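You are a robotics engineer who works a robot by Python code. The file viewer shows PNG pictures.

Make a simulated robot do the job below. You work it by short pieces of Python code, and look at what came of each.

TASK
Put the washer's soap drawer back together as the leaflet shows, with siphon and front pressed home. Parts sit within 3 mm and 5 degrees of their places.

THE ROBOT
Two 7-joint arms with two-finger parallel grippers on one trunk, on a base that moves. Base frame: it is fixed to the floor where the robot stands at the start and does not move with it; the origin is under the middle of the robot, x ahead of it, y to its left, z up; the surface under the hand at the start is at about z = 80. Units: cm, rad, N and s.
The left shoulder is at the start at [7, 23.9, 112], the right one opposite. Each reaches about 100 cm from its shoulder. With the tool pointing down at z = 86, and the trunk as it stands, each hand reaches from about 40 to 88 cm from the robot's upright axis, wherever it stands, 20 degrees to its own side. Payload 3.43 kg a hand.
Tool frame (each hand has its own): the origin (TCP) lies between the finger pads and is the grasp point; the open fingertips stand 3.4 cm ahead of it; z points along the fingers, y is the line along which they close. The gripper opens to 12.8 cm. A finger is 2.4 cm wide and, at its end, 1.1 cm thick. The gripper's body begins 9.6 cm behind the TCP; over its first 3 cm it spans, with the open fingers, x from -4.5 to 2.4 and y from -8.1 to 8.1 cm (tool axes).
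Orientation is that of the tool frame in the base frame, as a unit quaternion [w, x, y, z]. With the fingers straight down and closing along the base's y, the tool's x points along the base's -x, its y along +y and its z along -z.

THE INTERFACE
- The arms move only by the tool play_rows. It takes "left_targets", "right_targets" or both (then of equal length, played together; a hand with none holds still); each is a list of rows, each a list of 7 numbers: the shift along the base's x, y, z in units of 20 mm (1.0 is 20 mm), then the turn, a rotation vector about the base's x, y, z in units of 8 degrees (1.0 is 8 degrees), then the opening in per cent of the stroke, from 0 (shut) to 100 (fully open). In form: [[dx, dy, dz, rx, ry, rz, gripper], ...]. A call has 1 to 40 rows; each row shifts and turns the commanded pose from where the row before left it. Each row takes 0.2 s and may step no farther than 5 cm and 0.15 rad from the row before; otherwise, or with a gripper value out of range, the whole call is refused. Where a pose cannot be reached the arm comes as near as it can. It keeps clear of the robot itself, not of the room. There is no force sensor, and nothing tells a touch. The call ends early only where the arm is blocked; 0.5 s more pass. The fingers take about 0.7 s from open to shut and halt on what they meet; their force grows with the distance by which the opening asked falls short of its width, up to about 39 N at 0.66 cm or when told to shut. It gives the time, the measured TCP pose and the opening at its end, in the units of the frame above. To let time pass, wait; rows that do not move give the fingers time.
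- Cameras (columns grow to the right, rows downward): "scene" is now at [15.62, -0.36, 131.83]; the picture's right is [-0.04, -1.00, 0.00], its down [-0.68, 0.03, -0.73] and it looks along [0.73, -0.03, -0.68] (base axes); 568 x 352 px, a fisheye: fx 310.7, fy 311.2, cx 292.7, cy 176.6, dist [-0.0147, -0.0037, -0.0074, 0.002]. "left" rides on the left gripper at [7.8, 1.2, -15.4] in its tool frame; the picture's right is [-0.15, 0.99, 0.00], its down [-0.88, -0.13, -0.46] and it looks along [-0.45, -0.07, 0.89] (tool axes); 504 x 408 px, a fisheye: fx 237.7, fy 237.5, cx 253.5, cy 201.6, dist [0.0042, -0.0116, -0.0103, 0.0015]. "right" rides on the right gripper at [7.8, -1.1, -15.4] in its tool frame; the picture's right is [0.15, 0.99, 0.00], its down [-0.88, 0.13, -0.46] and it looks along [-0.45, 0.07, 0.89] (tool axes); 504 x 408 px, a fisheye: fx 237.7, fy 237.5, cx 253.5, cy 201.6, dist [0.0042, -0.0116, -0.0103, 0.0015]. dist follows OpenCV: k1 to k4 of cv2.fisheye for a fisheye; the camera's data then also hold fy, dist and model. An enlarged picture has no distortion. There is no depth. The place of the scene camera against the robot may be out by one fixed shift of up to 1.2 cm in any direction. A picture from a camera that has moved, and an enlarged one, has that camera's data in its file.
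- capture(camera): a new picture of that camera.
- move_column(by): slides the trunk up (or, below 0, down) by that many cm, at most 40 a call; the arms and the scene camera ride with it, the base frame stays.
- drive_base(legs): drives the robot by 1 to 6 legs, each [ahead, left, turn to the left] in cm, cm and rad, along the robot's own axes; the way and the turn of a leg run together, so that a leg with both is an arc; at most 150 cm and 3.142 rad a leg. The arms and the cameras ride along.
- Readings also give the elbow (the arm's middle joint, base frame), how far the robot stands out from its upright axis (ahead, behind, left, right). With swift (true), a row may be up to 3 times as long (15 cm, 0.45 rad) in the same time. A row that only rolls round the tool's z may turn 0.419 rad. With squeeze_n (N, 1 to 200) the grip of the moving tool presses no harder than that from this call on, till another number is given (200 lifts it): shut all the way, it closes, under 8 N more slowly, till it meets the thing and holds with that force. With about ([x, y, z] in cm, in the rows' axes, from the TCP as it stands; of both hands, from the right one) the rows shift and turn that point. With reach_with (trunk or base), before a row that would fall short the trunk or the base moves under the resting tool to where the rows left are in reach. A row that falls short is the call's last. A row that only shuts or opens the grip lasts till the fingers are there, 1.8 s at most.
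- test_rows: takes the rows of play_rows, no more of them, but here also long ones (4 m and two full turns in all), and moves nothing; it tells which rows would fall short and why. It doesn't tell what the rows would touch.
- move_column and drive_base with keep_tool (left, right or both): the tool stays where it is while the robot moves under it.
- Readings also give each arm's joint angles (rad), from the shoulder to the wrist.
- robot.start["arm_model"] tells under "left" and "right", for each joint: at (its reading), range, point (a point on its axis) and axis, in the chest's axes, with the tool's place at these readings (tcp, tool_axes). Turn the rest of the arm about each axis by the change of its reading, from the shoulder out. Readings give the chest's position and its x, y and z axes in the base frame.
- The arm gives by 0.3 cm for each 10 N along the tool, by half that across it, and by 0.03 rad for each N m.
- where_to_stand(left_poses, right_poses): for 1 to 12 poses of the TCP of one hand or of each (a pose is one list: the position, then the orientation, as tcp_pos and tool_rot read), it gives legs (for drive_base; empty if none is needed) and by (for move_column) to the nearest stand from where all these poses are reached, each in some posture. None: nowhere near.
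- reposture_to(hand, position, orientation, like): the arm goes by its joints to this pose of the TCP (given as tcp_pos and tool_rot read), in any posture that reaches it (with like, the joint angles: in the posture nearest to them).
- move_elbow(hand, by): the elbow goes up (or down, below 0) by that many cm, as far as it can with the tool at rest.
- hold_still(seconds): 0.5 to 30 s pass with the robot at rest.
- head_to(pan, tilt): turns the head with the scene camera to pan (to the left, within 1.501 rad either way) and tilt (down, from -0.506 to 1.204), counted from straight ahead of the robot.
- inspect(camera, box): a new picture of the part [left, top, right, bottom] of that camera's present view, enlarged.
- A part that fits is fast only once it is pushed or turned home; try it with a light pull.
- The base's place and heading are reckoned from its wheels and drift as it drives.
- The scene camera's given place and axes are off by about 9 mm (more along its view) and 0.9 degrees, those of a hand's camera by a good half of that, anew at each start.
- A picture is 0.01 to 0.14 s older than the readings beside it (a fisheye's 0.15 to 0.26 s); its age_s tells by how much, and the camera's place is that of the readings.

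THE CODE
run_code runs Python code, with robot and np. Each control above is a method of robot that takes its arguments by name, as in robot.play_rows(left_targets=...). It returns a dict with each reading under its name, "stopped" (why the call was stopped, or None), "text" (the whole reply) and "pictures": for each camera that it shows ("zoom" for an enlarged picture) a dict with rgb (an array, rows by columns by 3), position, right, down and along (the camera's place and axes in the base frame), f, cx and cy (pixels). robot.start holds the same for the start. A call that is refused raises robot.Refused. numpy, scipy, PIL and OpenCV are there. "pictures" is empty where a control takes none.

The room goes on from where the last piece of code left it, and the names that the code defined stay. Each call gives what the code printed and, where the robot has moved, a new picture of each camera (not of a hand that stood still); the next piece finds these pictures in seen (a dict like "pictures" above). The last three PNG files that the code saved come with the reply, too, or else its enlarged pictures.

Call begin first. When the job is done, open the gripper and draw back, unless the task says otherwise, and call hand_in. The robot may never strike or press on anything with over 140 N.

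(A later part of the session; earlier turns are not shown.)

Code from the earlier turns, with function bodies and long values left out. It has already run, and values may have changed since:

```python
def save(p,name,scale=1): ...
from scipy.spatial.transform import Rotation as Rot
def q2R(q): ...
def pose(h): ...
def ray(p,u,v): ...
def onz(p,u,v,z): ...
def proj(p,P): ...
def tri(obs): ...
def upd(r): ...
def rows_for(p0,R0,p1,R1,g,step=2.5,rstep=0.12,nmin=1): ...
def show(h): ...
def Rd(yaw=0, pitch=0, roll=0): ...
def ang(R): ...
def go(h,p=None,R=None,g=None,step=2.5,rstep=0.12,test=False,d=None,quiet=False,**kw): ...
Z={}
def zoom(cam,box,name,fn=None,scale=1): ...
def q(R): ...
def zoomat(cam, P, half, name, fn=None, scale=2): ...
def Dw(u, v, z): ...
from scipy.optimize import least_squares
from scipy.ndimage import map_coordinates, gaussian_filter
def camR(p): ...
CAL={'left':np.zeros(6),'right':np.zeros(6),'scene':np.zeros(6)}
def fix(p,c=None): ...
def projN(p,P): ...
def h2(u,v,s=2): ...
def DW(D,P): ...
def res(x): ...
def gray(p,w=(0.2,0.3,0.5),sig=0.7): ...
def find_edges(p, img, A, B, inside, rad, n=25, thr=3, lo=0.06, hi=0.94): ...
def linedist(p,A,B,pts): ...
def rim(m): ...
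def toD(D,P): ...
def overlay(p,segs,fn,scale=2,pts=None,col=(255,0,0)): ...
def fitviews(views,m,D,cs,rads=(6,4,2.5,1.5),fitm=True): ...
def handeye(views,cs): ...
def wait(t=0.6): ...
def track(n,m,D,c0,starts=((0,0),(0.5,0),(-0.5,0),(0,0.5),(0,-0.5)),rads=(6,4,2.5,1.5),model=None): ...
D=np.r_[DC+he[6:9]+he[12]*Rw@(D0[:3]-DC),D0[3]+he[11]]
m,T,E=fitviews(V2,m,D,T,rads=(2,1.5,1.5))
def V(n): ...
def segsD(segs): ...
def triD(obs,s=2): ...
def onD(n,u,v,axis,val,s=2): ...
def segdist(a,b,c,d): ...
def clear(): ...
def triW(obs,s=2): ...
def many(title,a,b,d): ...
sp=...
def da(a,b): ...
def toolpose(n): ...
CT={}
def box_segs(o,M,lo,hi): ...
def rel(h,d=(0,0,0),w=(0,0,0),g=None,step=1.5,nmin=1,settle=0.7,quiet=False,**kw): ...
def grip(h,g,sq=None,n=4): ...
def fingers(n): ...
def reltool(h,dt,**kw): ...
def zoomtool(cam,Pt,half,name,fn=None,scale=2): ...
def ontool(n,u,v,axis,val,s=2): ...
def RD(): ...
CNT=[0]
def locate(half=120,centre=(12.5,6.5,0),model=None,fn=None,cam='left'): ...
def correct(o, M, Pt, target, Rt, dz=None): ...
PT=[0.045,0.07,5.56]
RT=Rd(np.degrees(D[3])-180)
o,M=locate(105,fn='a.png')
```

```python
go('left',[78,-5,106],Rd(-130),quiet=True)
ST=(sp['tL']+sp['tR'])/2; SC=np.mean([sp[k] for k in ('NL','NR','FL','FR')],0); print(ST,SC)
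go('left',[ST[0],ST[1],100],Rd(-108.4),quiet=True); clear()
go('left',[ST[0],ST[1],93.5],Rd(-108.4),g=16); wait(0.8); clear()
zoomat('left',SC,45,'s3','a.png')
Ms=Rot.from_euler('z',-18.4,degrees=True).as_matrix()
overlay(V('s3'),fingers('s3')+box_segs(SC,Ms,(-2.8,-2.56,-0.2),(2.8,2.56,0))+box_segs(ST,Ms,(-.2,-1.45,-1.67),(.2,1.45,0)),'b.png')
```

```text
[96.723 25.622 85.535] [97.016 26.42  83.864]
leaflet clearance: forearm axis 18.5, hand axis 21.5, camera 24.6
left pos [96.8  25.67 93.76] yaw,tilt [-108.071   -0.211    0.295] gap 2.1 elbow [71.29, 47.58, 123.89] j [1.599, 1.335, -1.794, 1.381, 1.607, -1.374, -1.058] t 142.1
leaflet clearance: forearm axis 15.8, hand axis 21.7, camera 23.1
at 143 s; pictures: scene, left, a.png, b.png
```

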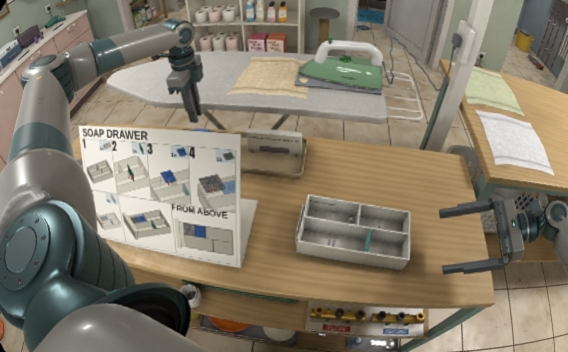

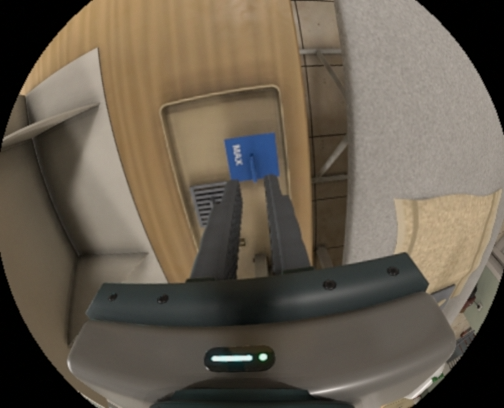

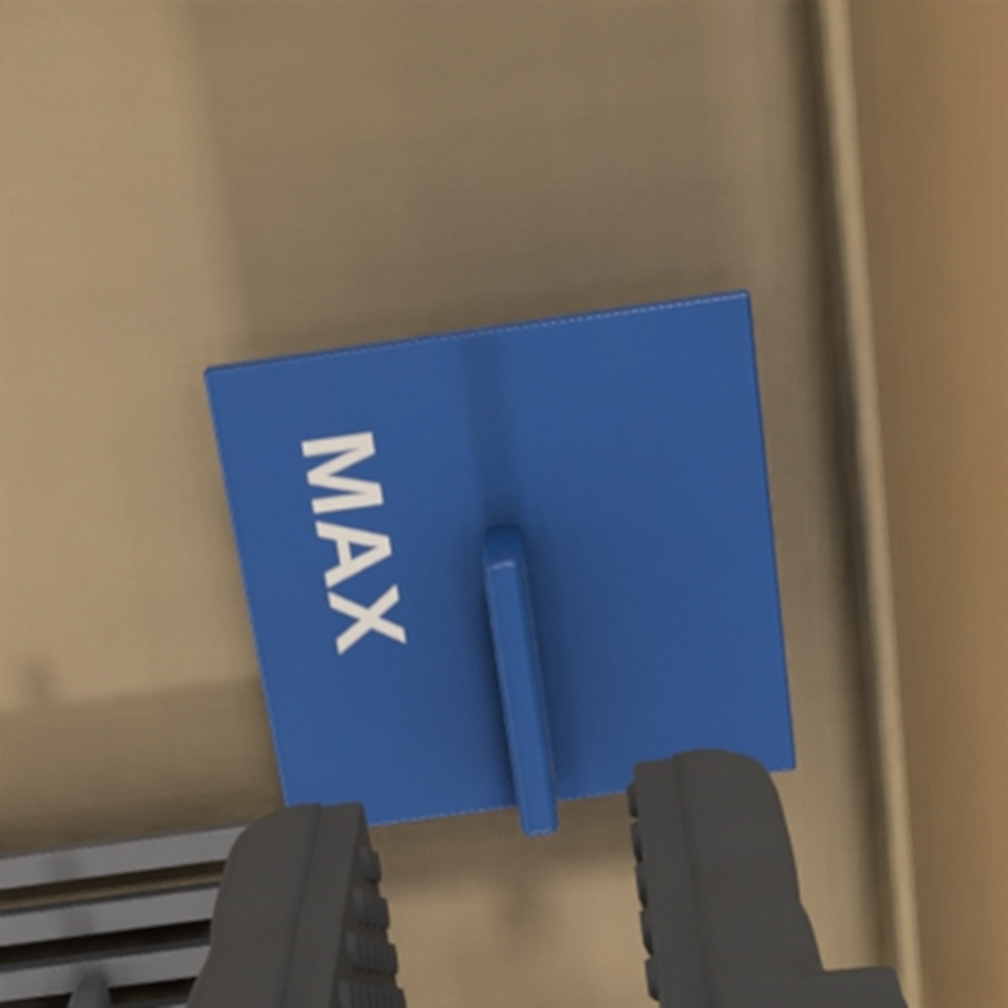

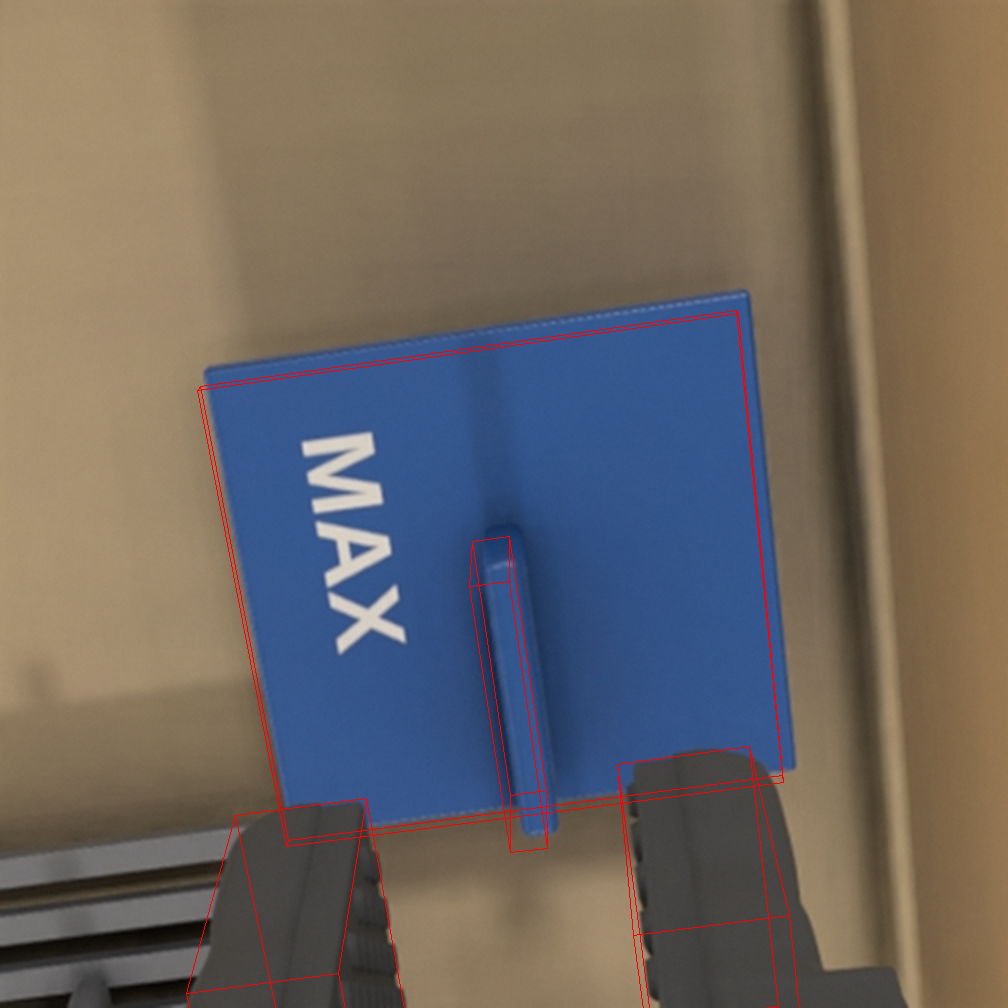

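```python
def pnp(n,pts,x0,sig=(5,5,0.15,0.3,0.3,5),s=2):
    p=fix(Z[n]); t,M=toolpose(n); P=np.array([a for a,b in pts],float); U=np.array([h2(*b,s) for a,b in pts]); x0=np.array(x0,float)
    def res(x):
        W=t+(x[:3]+Rot.from_rotvec(x[3:],degrees=True).apply(P))@M.T
        return np.r_[((projN(p,W)-U)/0.6).ravel(),(x-x0)/np.array(sig)]
    r=least_squares(res,x0); print('pnp',r.x,'res',r.fun[:-6]*0.6*s); return r.x
x=pnp('s3',[((2.56,-2.8,0),(207,371)),((2.56,2.8,0),(748,293)),((-2.56,2.8,0),(795,768)),((0.6,0,-1.67),(502,565)),((-2.3,0,-1.67),(541,833))],[0.8,0,9.85,0,0,0])
# want: plate centre at tool (1.0,0.07,3.55)
rel('left',pose('left')[1].apply([x[0]-1.0,x[1]-0.07,x[2]-3.55-0.8]),[0,0,-x[5]],g=12); clear()
zoomtool('left',[0.8,0,3.5],48,'s4','a.png')
```

```text
pnp [ 1.013  0.111  9.939 -0.045 -0.255  0.235] res [-0.887  0.26   1.474  0.914 -0.207 -1.651 -0.352 -0.282 -0.052  0.68 ]
left pos [96.92 25.58 88.19] yaw,tilt [-108.712   -0.093    0.067] gap 1.47 elbow [71.97, 47.09, 122.32] j [1.484, 1.302, -1.805, 1.33, 1.621, -1.253, -1.086] t 145.1
leaflet clearance: forearm axis 12.8, hand axis 21.9, camera 23.0
at 145 s; pictures: scene, left, a.png
```

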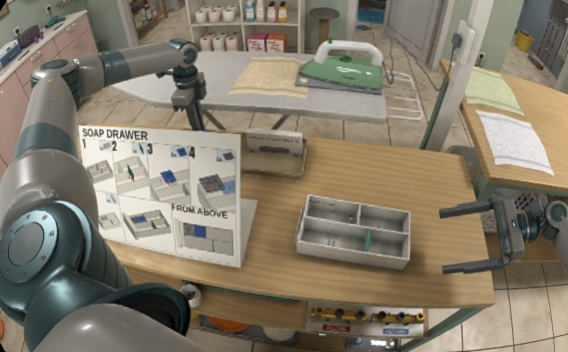

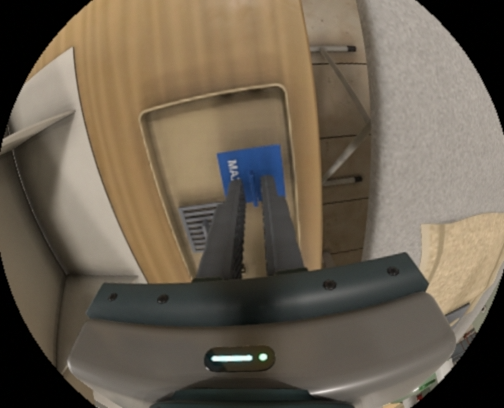

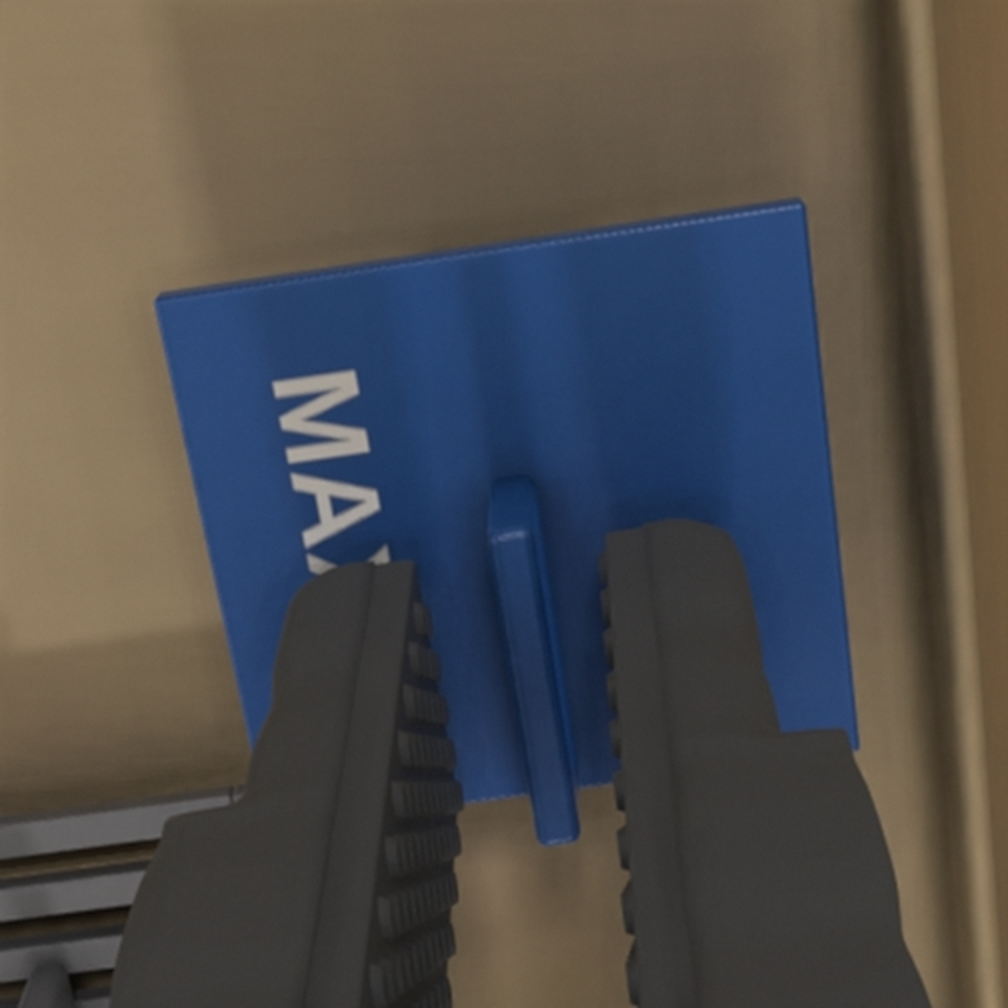

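```python
x=pnp('s4',[((2.56,-2.8,0),(157,301)),((2.56,2.8,0),(804,205)),((-2.56,2.8,0),(859,748)),((0.6,0,-1.67),(511,535)),((-2.3,0,-1.67),(560,842))],[1,0.07,4.35,0,0,0])
rel('left',pose('left')[1].apply([x[0]-1.0,x[1]-0.07,x[2]-3.58]),[0,0,-x[5]],step=0.4)
zoomtool('left',[0.8,0,3.5],48,'s5','b.png')
grip('left',0,sq=200); clear()
zoomtool('left',[0.8,0,3.5],48,'s6','a.png')
```

```text
pnp [ 0.958  0.135  4.256 -0.136 -0.462 -0.32 ] res [ 0.261 -0.132  0.874 -0.06  -1.037 -1.705 -0.57   0.715  0.402  1.008]
left pos [97.05 25.49 87.47] yaw,tilt [-108.072   -0.       0.   ] gap 1.47 elbow [72.16, 46.09, 122.6] j [1.508, 1.292, -1.859, 1.319, 1.639, -1.225, -1.08] t 146.7
left pos [97.07 25.5  87.45] yaw,tilt [-108.072   -0.       0.   ] gap 0.27 elbow [72.18, 46.24, 122.3] j [1.506, 1.29, -1.859, 1.314, 1.642, -1.227, -1.084] t 148.5
leaflet clearance: forearm axis 12.6, hand axis 22.1, camera 23.2
at 149 s; pictures: scene, left, b.png, a.png
```

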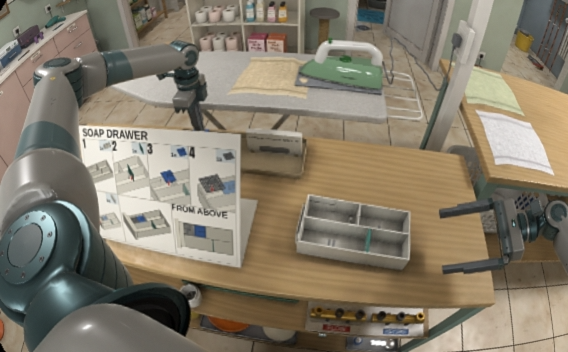

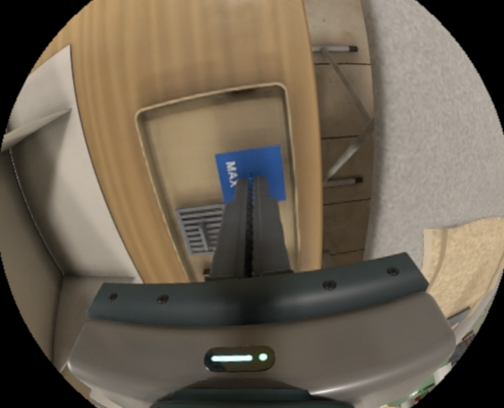

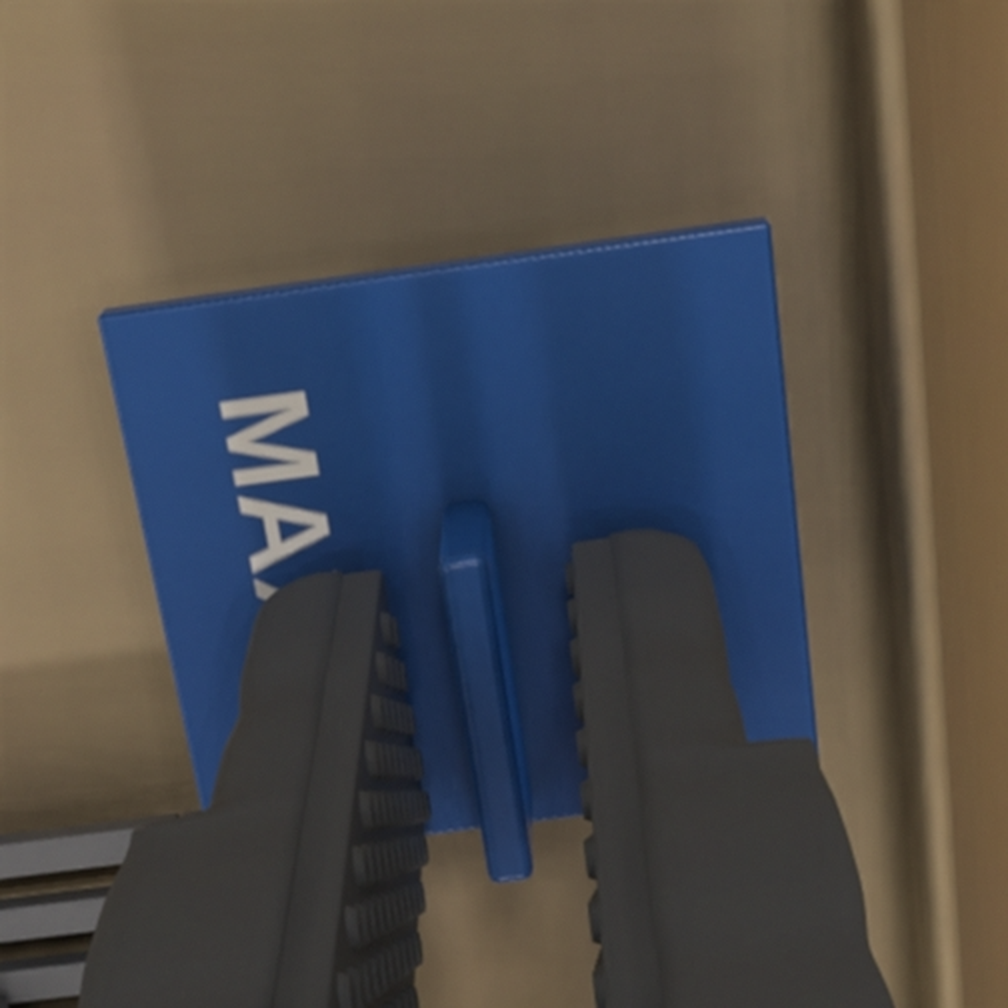

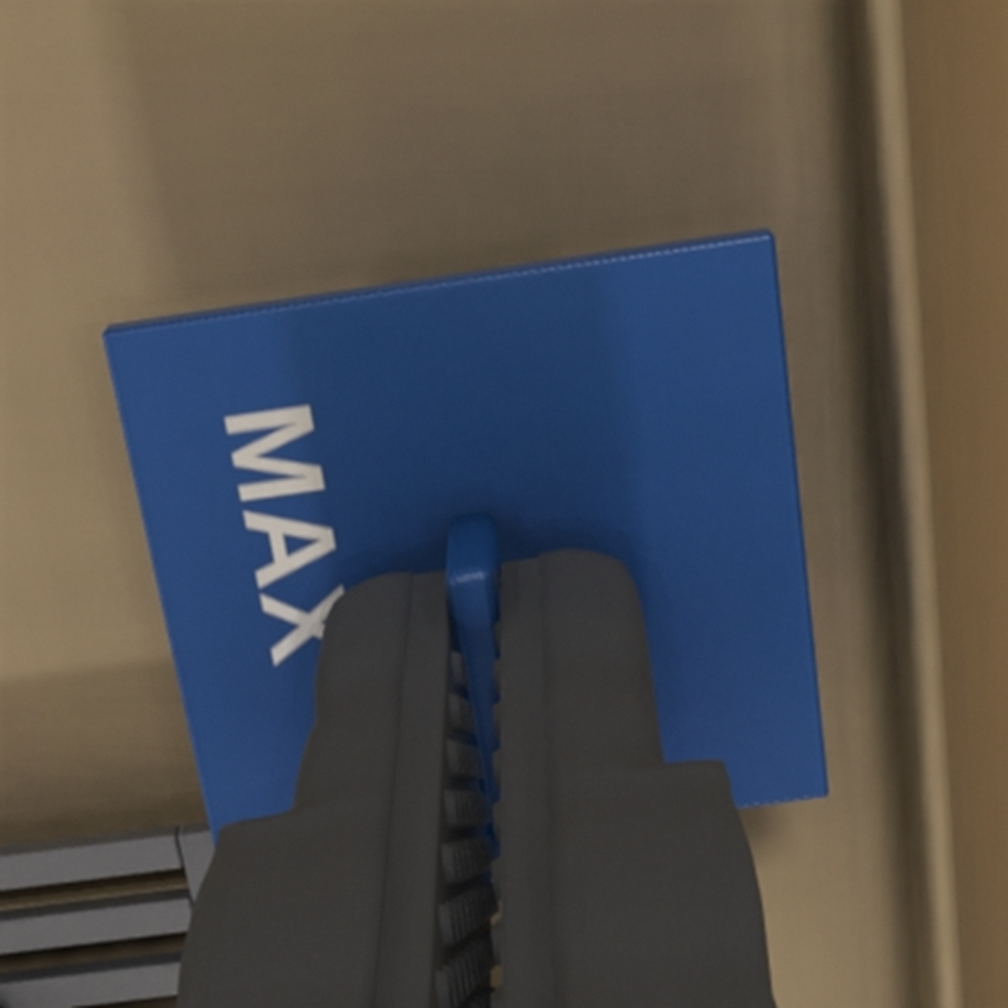

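```python
rel('left',[0,0,1.2],step=0.3)
zoomat('right',np.array([95,24,82.]),42,'rt','b.png')
rel('left',[0,0,3.3],step=0.5)
zoomat('right',np.array([95,24,84.]),42,'rt','c.png')
zoomtool('left',[0.8,0,3.5],48,'s7','a.png')
```

```text
left pos [97.07 25.54 88.82] yaw,tilt [-107.979   -0.118    0.227] gap 0.26 elbow [72.14, 46.75, 122.54] j [1.525, 1.304, -1.845, 1.335, 1.63, -1.253, -1.077] t 150.7
left pos [96.91 25.38 91.96] yaw,tilt [-107.979   -0.118    0.227] gap 0.26 elbow [71.32, 47.38, 123.64] j [1.573, 1.323, -1.812, 1.361, 1.616, -1.328, -1.066] t 153.1
at 153 s; pictures: scene, left, b.png, c.png, a.png
```

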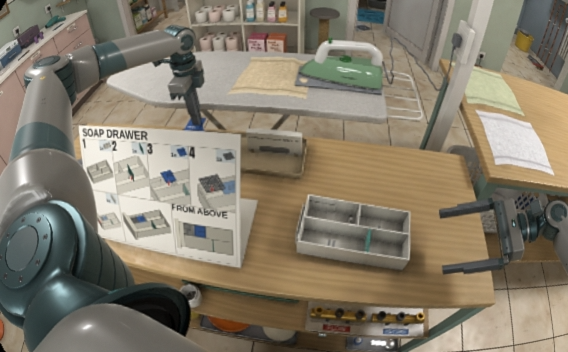

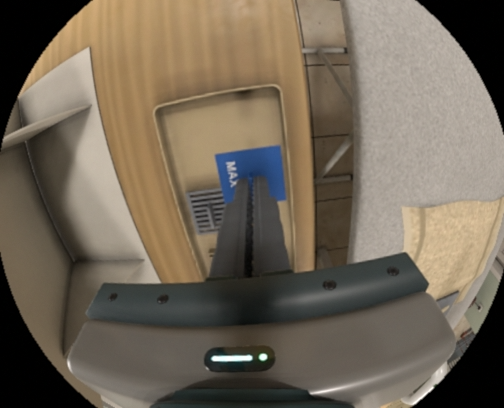

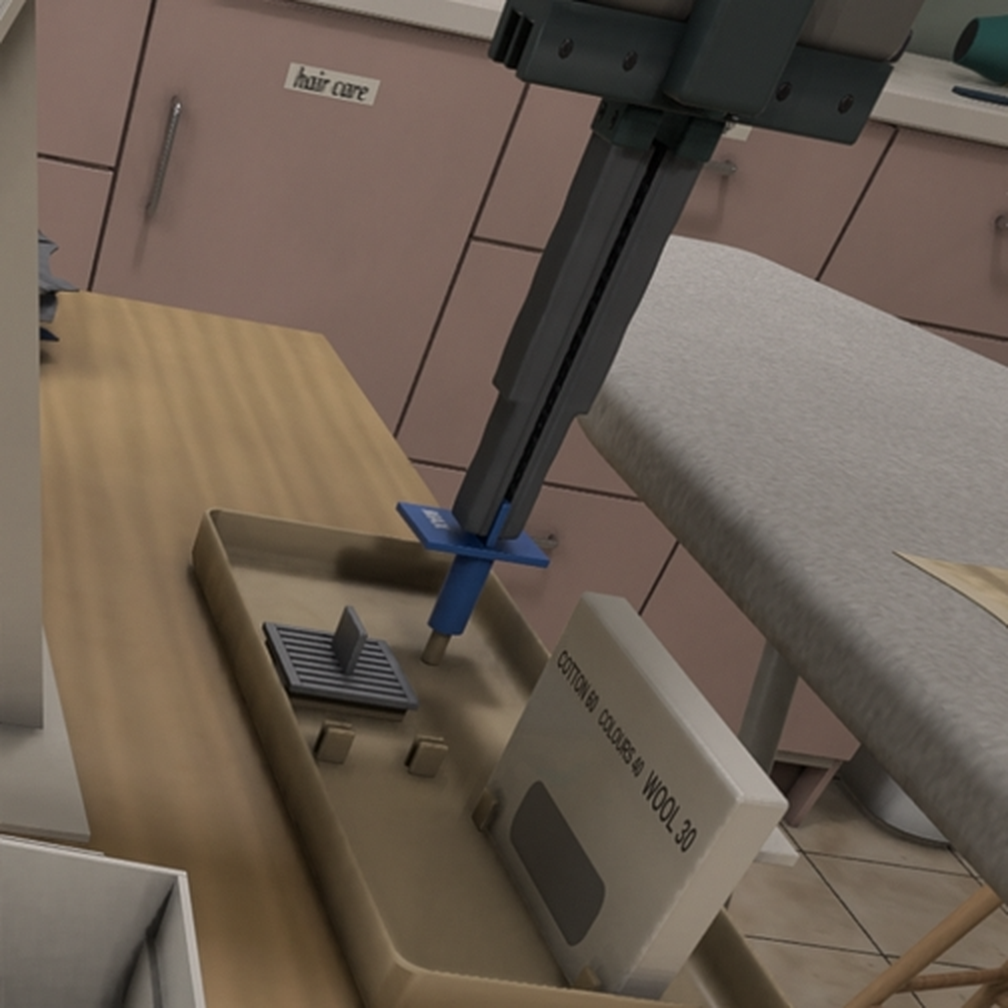

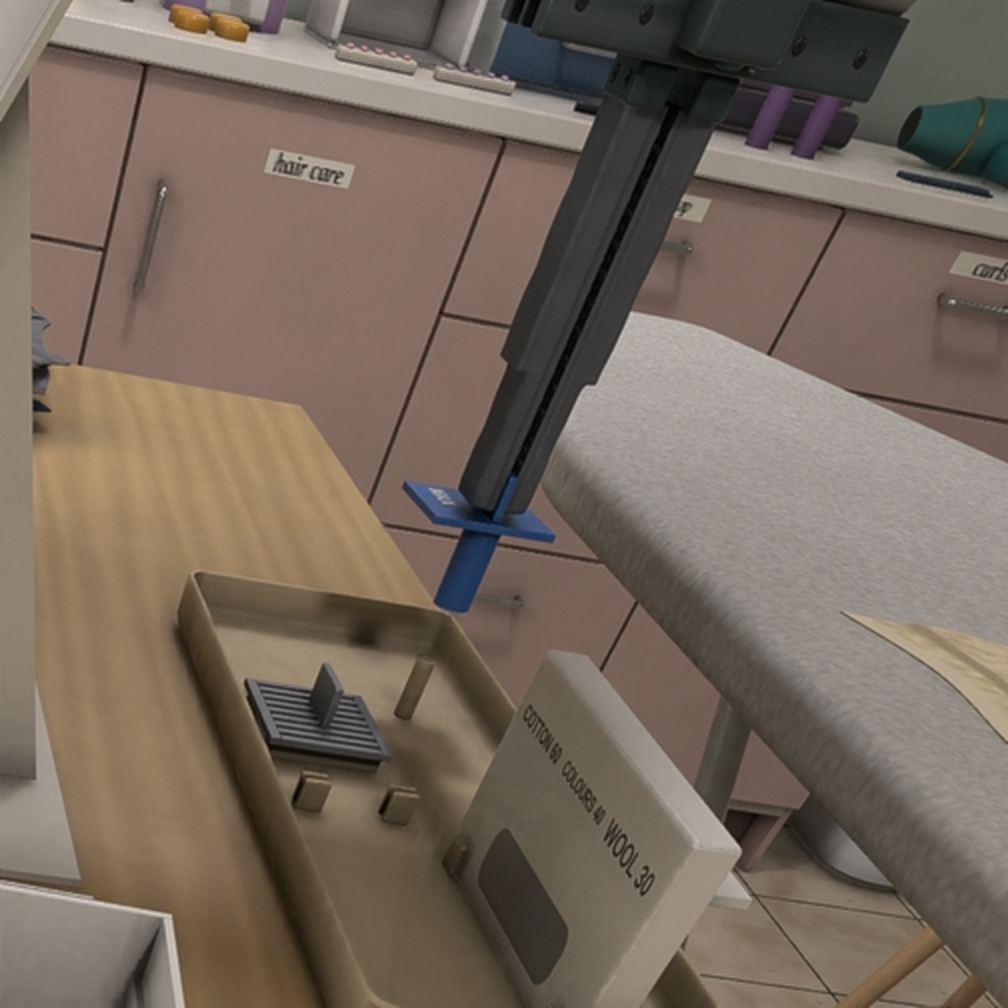

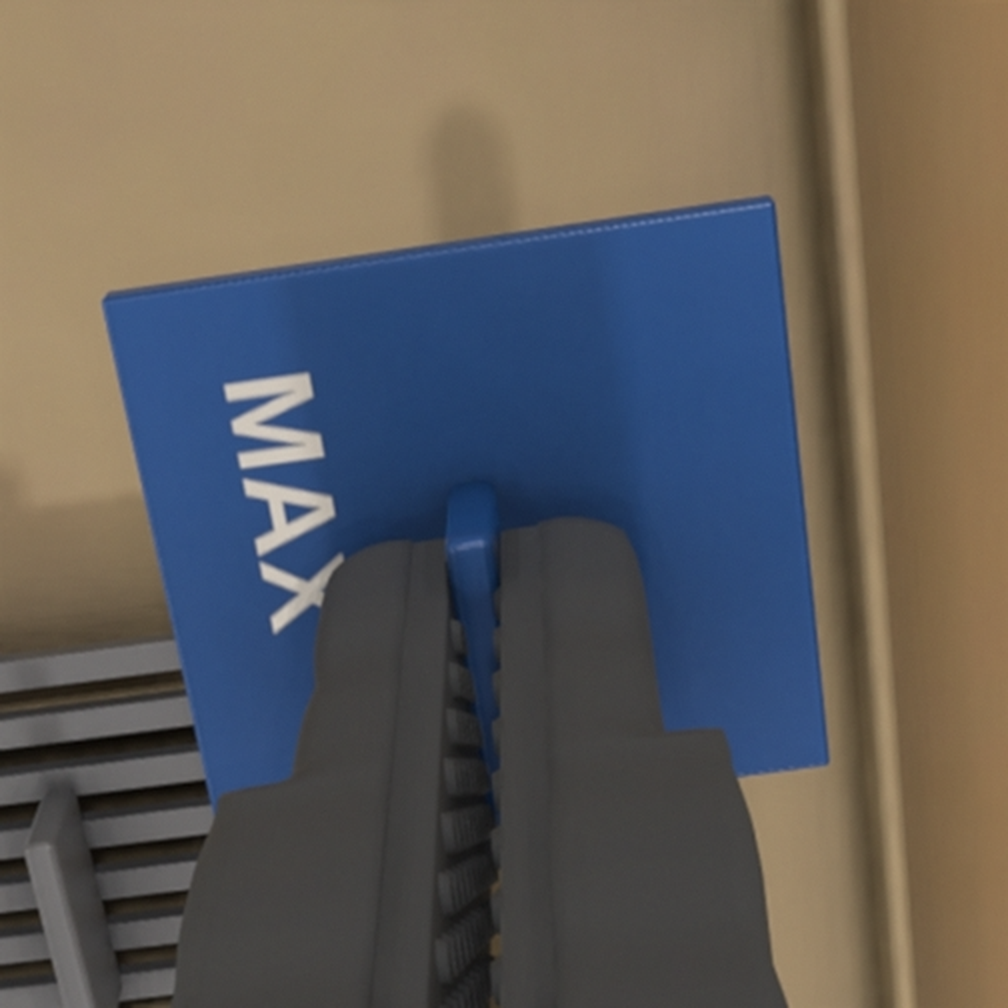

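```python
xs=pnp('s7',[((2.56,-2.8,0),(104,301)),((2.56,2.8,0),(774,203)),((-2.56,2.8,0),(828,764)),((0.6,0,-1.67),(467,545))],[1,0.07,3.58,0,0,0])
rel('left',[0,0,9],step=2,settle=0,quiet=True)
go('left',[82,-2,103],Rd(-125),quiet=True); clear()
P=DW(D,(14,6,13))[0]
go('left',P,Rd(-202.8)); wait(0.8)
o1,M1=locate(110)
zoomat('right',o1+M1@[0,0,4.5],42,'rs1','a.png')
```

```text
pnp [ 1.058  0.077  3.525 -0.268 -0.545 -0.157] res [-0.845 -0.403  0.51   0.669 -0.335 -1.456  0.605  0.996]
leaflet clearance: forearm axis 21.5, hand axis 19.1, camera 24.0
left pos [ 56.02 -11.52  98.53] yaw,tilt [157.404  -0.225   0.539] gap 0.26 elbow [74.59, 16.84, 125.82] j [1.613, 0.597, -1.688, 2.079, 1.546, -1.464, -1.269] t 161.7
L7 inliers 238 true tcp [ 55.99  -11.415  98.598] ang [157.52   -0.217   0.503]  minus reading [ 0.066 -0.02   0.031]
at 163 s; pictures: scene, left, a.png
```

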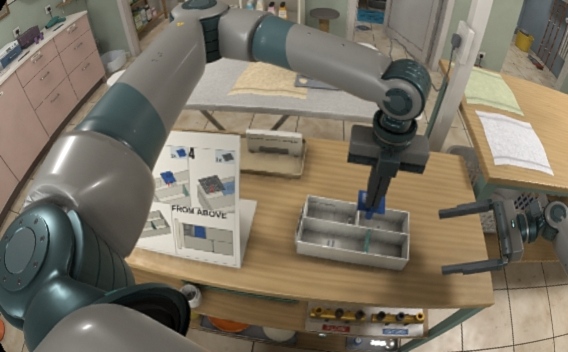

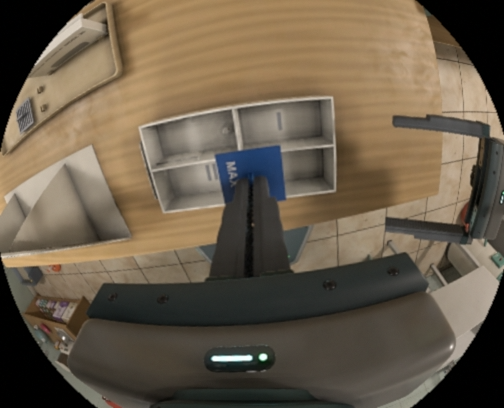

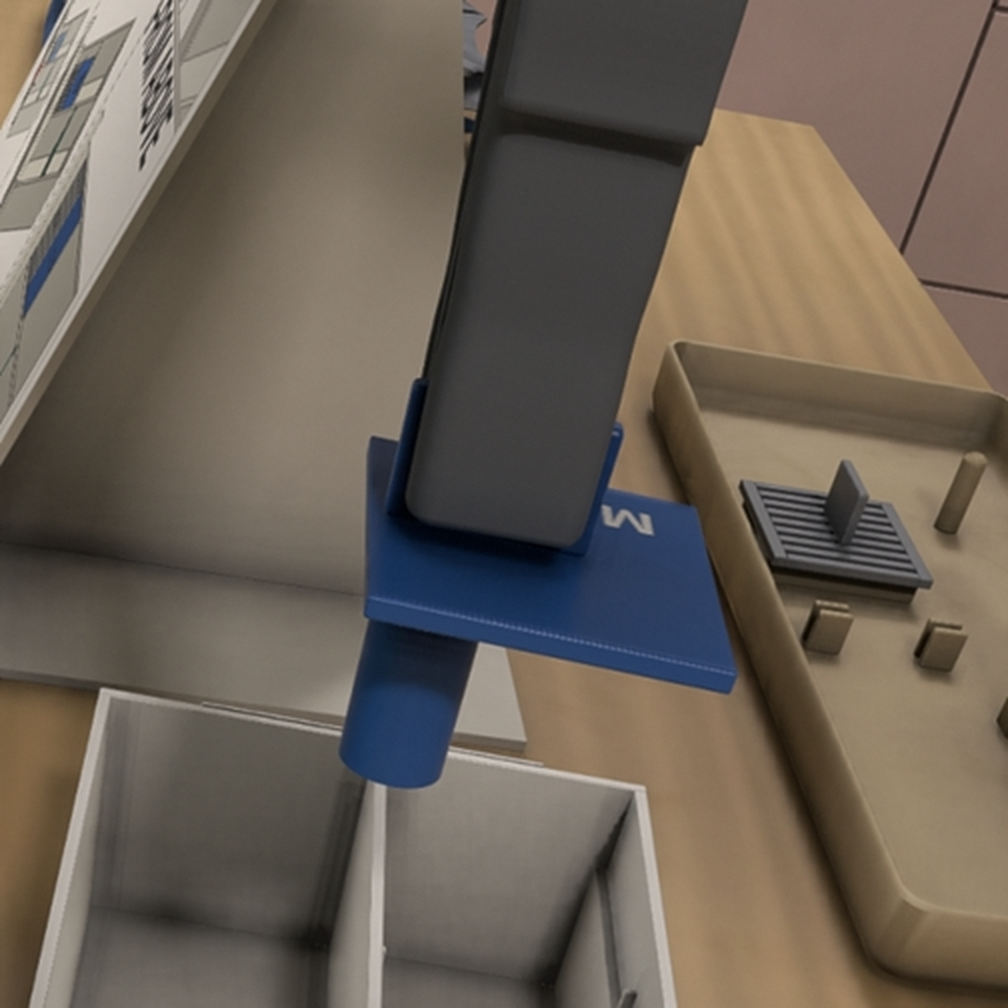

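```python
def rightfix(fn=None):
    CNT[0]+=1; n='R%d'%CNT[0]; zoomat('right',DW(D,(14,6,0))[0],85,n)
    sc_,T[n],_=track(n,m,D,T['r1'],starts=((0,0),),rads=(4,2.5,1.5)); print(n,sc_,T[n][:3],np.degrees(T[n][3:]))
    if fn: overlay(V(n),segsD(rim(m)),fn)
    return T[n]
T['rs1']=rightfix()
def intool(n,u,v,o,M,axis,val,s=2):
    oo,d=ray(V(n),*h2(u,v,s)); a=M.T@(oo-o); b=M.T@d; return a+b*(val-a[axis])/b[axis]
print('near edge',[intool('rs1',u,v,o1,M1,1,2.88) for u,v in [(366,598),(737,674),(365,616),(731,693)]])
print('far edge',[intool('rs1',u,v,o1,M1,1,-2.72) for u,v in [(371,436),(694,505)]])
print('tube',[intool('rs1',u,v,o1,M1,1,0.08) for u,v in [(368,626),(476,644),(340,750),(444,768)]],'bottom front',intool('rs1',395,787,o1,M1,1,0.83))
print('tab',[intool('rs1',u,v,o1,M1,1,0.28) for u,v in [(414,381),(623,430),(386,510),(584,556)]])
PP=DW(D,(11.12,9.775,0))[0]
go('left',[PP[0],PP[1],97],Rd(-112.85)); wait(0.8)
o2,M2=locate(115,fn='b.png')
zoomat('right',o2+M2@[0,0,4.5],42,'rs2','a.png'); T['rs2']=T['rs1']
```

```text
R8 240 [ 0.386 -0.178  0.465] [-0.03  -0.441 -0.732]
near edge [array([-1.603,  2.88 ,  3.689]), array([3.594, 2.88 , 3.811]), array([-1.568,  2.88 ,  3.905]), array([3.607, 2.88 , 4.055])]
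far edge [array([-1.594, -2.72 ,  3.634]), array([ 3.533, -2.72 ,  3.762])]
tube [array([-1.277,  0.08 ,  5.118]), array([0.38 , 0.08 , 5.104]), array([-1.316,  0.08 ,  6.936]), array([0.371, 0.08 , 6.937])] bottom front [-0.409  0.83   7.   ]
tab [array([-1.351,  0.28 ,  1.997]), array([1.596, 0.28 , 2.111]), array([-1.375,  0.28 ,  3.532]), array([1.56 , 0.28 , 3.658])]
left pos [60.74 -9.97 96.98] yaw,tilt [-113.001    0.128   -0.222] gap 0.26 elbow [75.57, 20.67, 124.32] j [1.576, 0.682, -1.686, 2.021, 1.527, -1.463, 0.155] t 165.9
L9 inliers 135 true tcp [ 60.9   -10.085  96.768] ang [-112.882    0.058   -1.338]  minus reading [ 0.148 -0.077 -0.131]
at 167 s; pictures: scene, left, b.png, a.png
```

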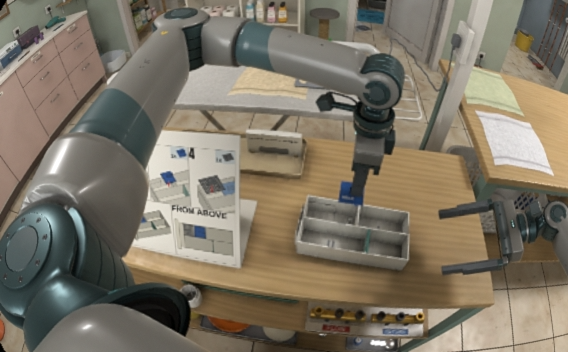

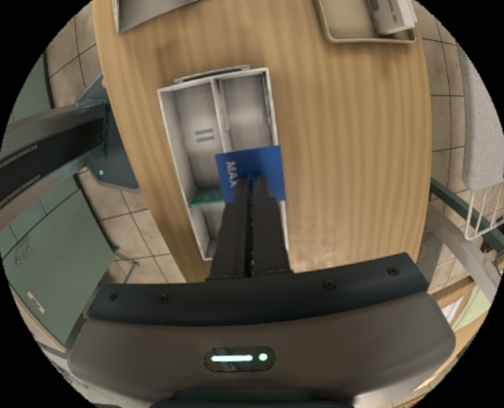

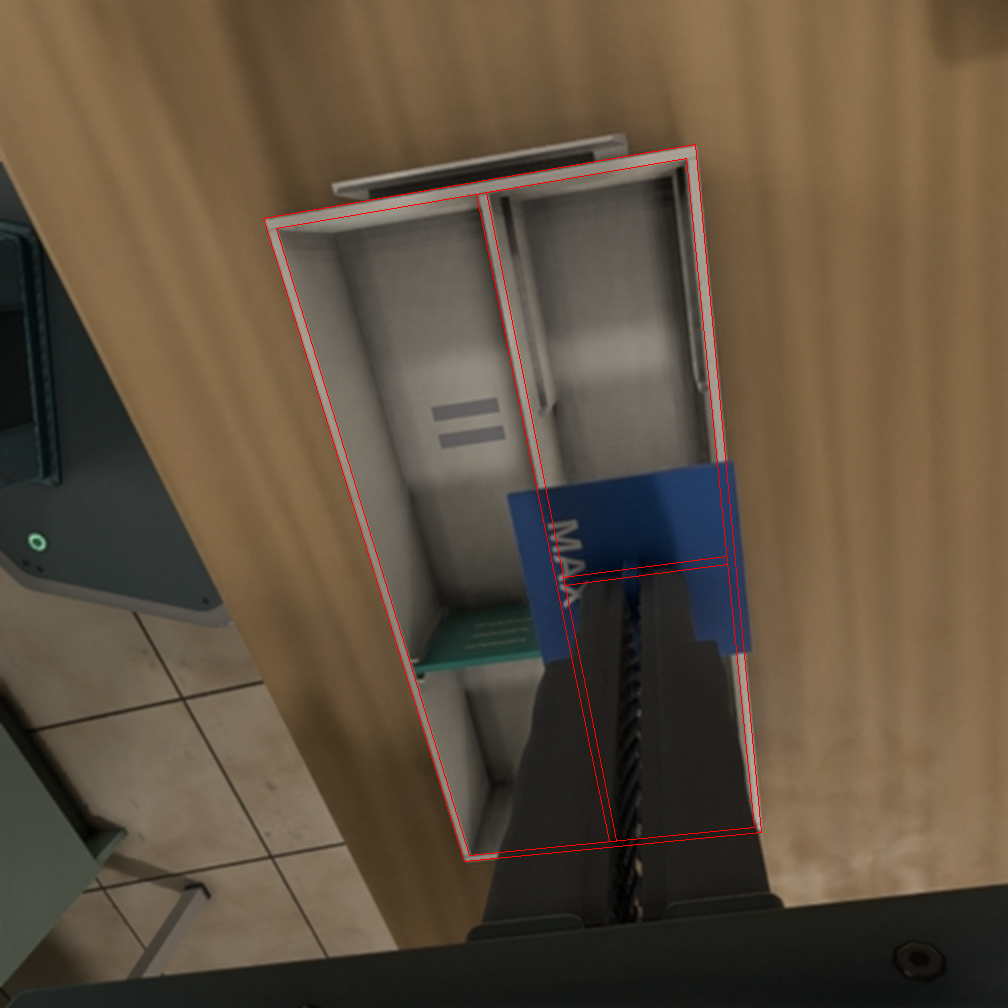

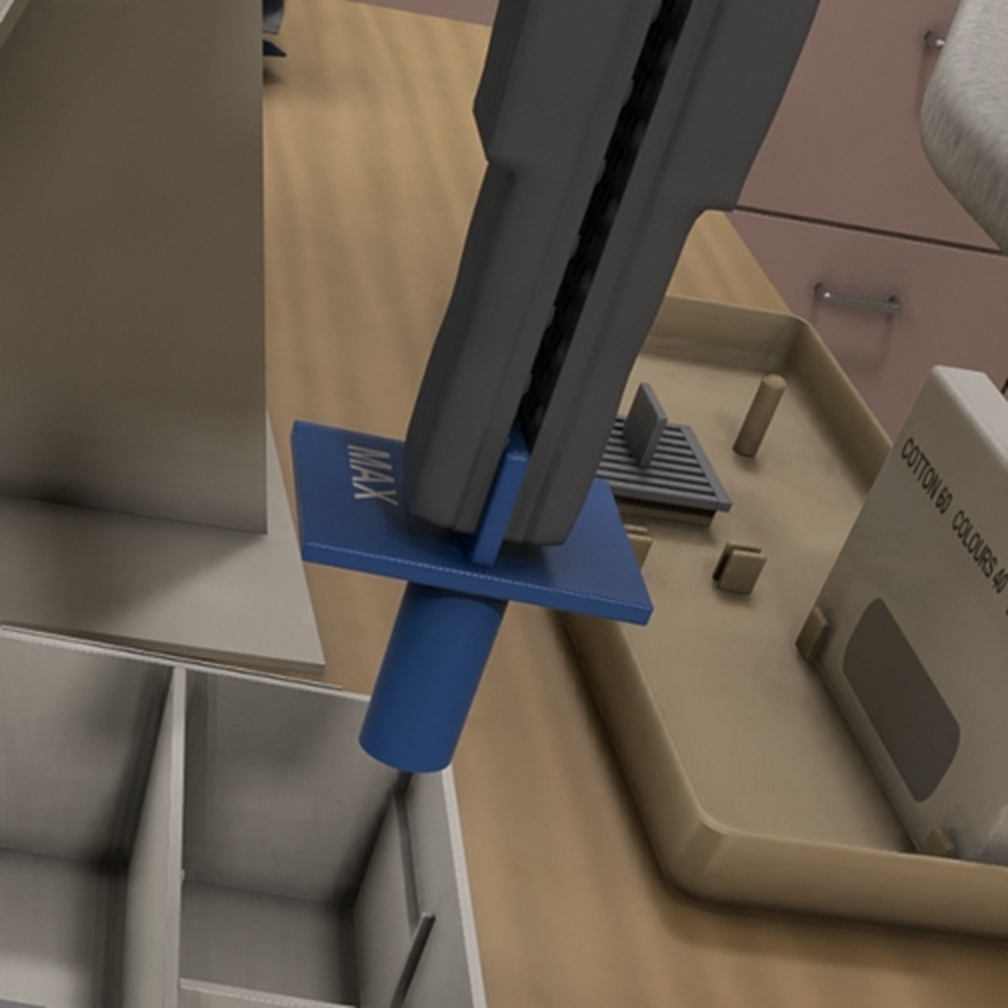

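```python
def track(n,m,D,c0,starts=((0,0),),rads=(6,4,2.5,1.5),model=None,prior=None):
    P=Z[n]; img=gray(P); segs=(model or rim)(m); rgb=gaussian_filter(np.asarray(P['rgb'],float),(1,1,0))
    from scipy.ndimage import binary_dilation
    bad=binary_dilation((rgb[...,2]>rgb[...,0]+12)|(rgb[...,1]>rgb[...,0]+15),iterations=4)
    cp=c0.copy(); c=c0.copy(); Mc=camR(P)
    def pri(x):
        w=Mc@(x[3:]-cp[3:]); t=Mc@(x[:3]-cp[:3])
        return np.r_[w[:2]/0.002*1.5,w[2]/0.02,t[2]/0.1*1.0,t[:2]/1.0]
    for rad in rads:
        p=fix(P,c); Es=[]
        for a,b,i in segs:
            e=find_edges(p,img,DW(D,a)[0],DW(D,b)[0],DW(D,i)[0]-np.array(D[:3]),rad,n=35)
            if len(e):
                ij=np.clip(np.round(e).astype(int),0,img.shape[0]-1); e=e[~bad[ij[:,1],ij[:,0]]]
            Es.append(e)
        fs=0.3*max(1,rad/2)
        def res(x):
            p=fix(P,x); r=np.concatenate([linedist(p,DW(D,a)[0],DW(D,b)[0],pts) for (a,b,_),pts in zip(segs,Es) if len(pts)])
            return np.r_[np.sign(r)*fs*np.sqrt(np.log1p((r/fs)**2)),pri(x)]
        s=least_squares(res,c,x_scale=[1,1,1,.03,.03,.03]); c=s.x
    return int(np.sum(abs(s.fun[:-6])<0.3)),c,Es
def truetool(n):
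    cam=Z[n]['cam']; pt=V(n); Mt=camR(pt); c=CAL[cam]; Mn=Mt@Rot.from_rotvec(c[3:]).as_matrix().T; on=pt['position']-Mn@c[:3]
    M=Mn@CT[cam][1].T; return on-M@CT[cam][0],M
for n in ('L7','L9'):
    sc_,T[n],_=track(n,m,D,CAL['left'],rads=(4,2.5,1.5)); o,M=truetool(n); print(n,sc_,o,ang(Rot.from_matrix(M)),o-toolpose(n)[0])
o1,M1=truetool('L7'); o2,M2=truetool('L9')
zoomtool('left',[0.8,0,3.5],48,'s8','a.png')
def fitsiphon():
    L=[((2.58,-2.8,0),(104,301)),((2.58,2.8,0),(774,203)),((-2.58,2.8,0),(828,764))]
    A=[((-2.58,2.8,0),(366,598)),((2.58,2.8,0),(737,674)),((-2.58,-2.8,0),(371,436)),((2.58,-2.8,0),(694,505))]
    B=[((-2.58,-2.8,0),(303,544)),((-2.58,2.8,0),(653,607)),((2.58,-2.8,0),(294,422)),((2.58,2.8,0),(606,481))]
    t,M=toolpose('s7')
    def res(x):
        out=[]; R=Rot.from_rotvec(x[3:6],degrees=True)
        for p,pts,o_,M_,sh in ((fix(Z['s7']),L,t,M,0),(V('rs1'),A,o1,M1,1),(V('rs2'),B,o2,M2,1)):
            P=np.array([a for a,b in pts],float); U=np.array([h2(*b) for a,b in pts])
            out+=list((projN(p,o_+(x[:3]+R.apply(P))@M_.T+sh*x[6:9])-U).ravel()/0.7)
        return np.r_[out,x[6:9]/0.08]
    r=least_squares(res,np.r_[1,0.07,3.6,np.zeros(6)]); print(r.x,r.fun*1.4); return r.x
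xs=fitsiphon()
print('tube2',[intool('rs2',u,v,o2-0*xs[6:9],M2,0,-0.45) for u,v in [(407,588),(505,604),(360,738),(452,755)]])
print('plate2',[intool('rs2',u,v,o2,M2,0,-1.58) for u,v in [(303,544),(653,607)]])
```

```text
L7 322 [ 55.997 -11.416  98.595] [157.522  -0.182   0.506] [ 0.072 -0.021  0.028]
L9 179 [ 60.725 -10.005  96.899] [-112.903    0.127   -0.412] [-0.027  0.004 -0.001]
[ 1.015  0.075  3.608  0.036 -1.509 -0.247 -0.11  -0.106 -0.071] [ 1.119 -0.647 -1.84  -0.923 -0.352  1.474  0.69  -1.481 -0.562 -0.961 -2.276  1.396  0.481  2.253  4.282 -1.054 -2.568  2.01   1.48  -2.38  -1.118 -0.414
 -1.92  -1.848 -1.235]
tube2 [array([-0.45 , -0.778,  4.47 ]), array([-0.45 ,  0.884,  4.427]), array([-0.45 , -0.749,  6.963]), array([-0.45 ,  0.932,  6.959])]
plate2 [array([-1.58 , -2.815,  3.688]), array([-1.58 ,  2.889,  3.622])]
at 167 s; pictures: a.png
```

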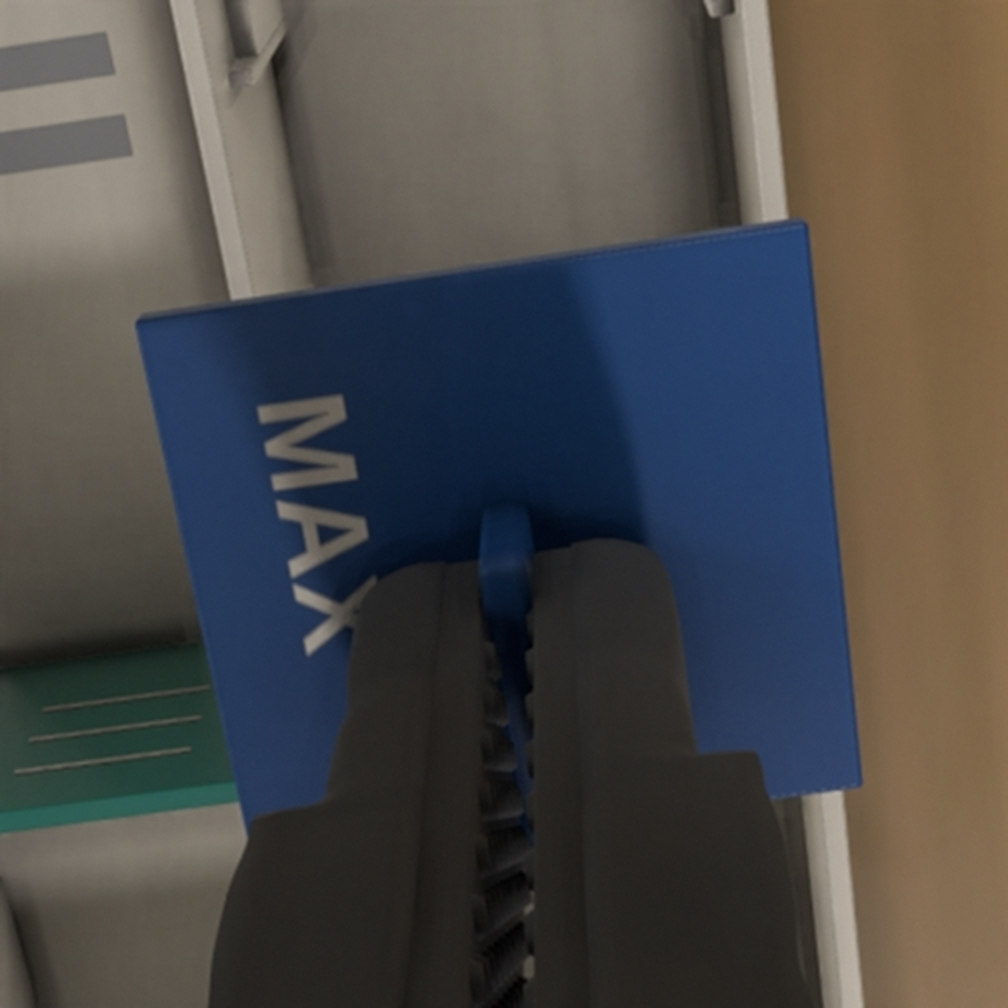

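```python
PT=[-0.47,0.08,6.88]; RS=Rot.from_rotvec([0,-1.35,-0.2],degrees=True); RT=Rd(np.degrees(D[3])-90)*RS.inv(); print(ang(RT))
d,w=correct(o2,M2,PT,(11.12,9.775,1.0),RT); rel('left',d,w)
o,M=locate(120); d,w=correct(o,M,PT,(11.12,9.775,-1.5),RT); rel('left',d,w,step=0.6)
o,M=locate(125,fn='a.png'); d,w=correct(o,M,PT,(11.12,9.775,-1.5),RT)
zoomat('right',DW(D,(11,9.8,0))[0],42,'rs3','b.png'); T['rs3']=T['rs1']
zoomat('scene',DW(D,(10,9.8,-1))[0],35,'sc1','c.png')
```

```text
[-113.045   -1.35    -0.002]
now [11.411  9.873  4.522] shift [-0.091  0.162 -3.512] turn [ 1.2   -0.954 -0.146]
left pos [60.68 -9.74 93.47] yaw,tilt [-112.999   -1.272    0.155] gap 0.26 elbow [75.32, 19.9, 122.61] j [1.525, 0.667, -1.719, 2.009, 1.457, -1.447, 0.166] t 168.8
L10 inliers 164 true tcp [60.831 -9.869 93.632] ang [-112.869   -1.223    0.115]  minus reading [ 0.121 -0.118  0.251]
now [11.083  9.983  1.246] shift [-0.198  0.026 -2.745] turn [ 0.163  0.059 -0.173]
left pos [60.36 -9.87 90.78] yaw,tilt [-113.097   -1.653   -0.007] gap 0.26 elbow [75.2, 19.44, 121.0] j [1.482, 0.649, -1.737, 1.988, 1.415, -1.428, 0.171] t 170.9
L11 inliers 182 true tcp [60.433 -9.954 90.735] ang [-112.893   -1.698    0.023]  minus reading [ 0.068  0.065 -0.004]
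now [11.259  9.637 -1.653] shift [0.2   0.112 0.151] turn [-0.311  0.159 -0.152]
at 171 s; pictures: scene, left, a.png, b.png, c.png
```

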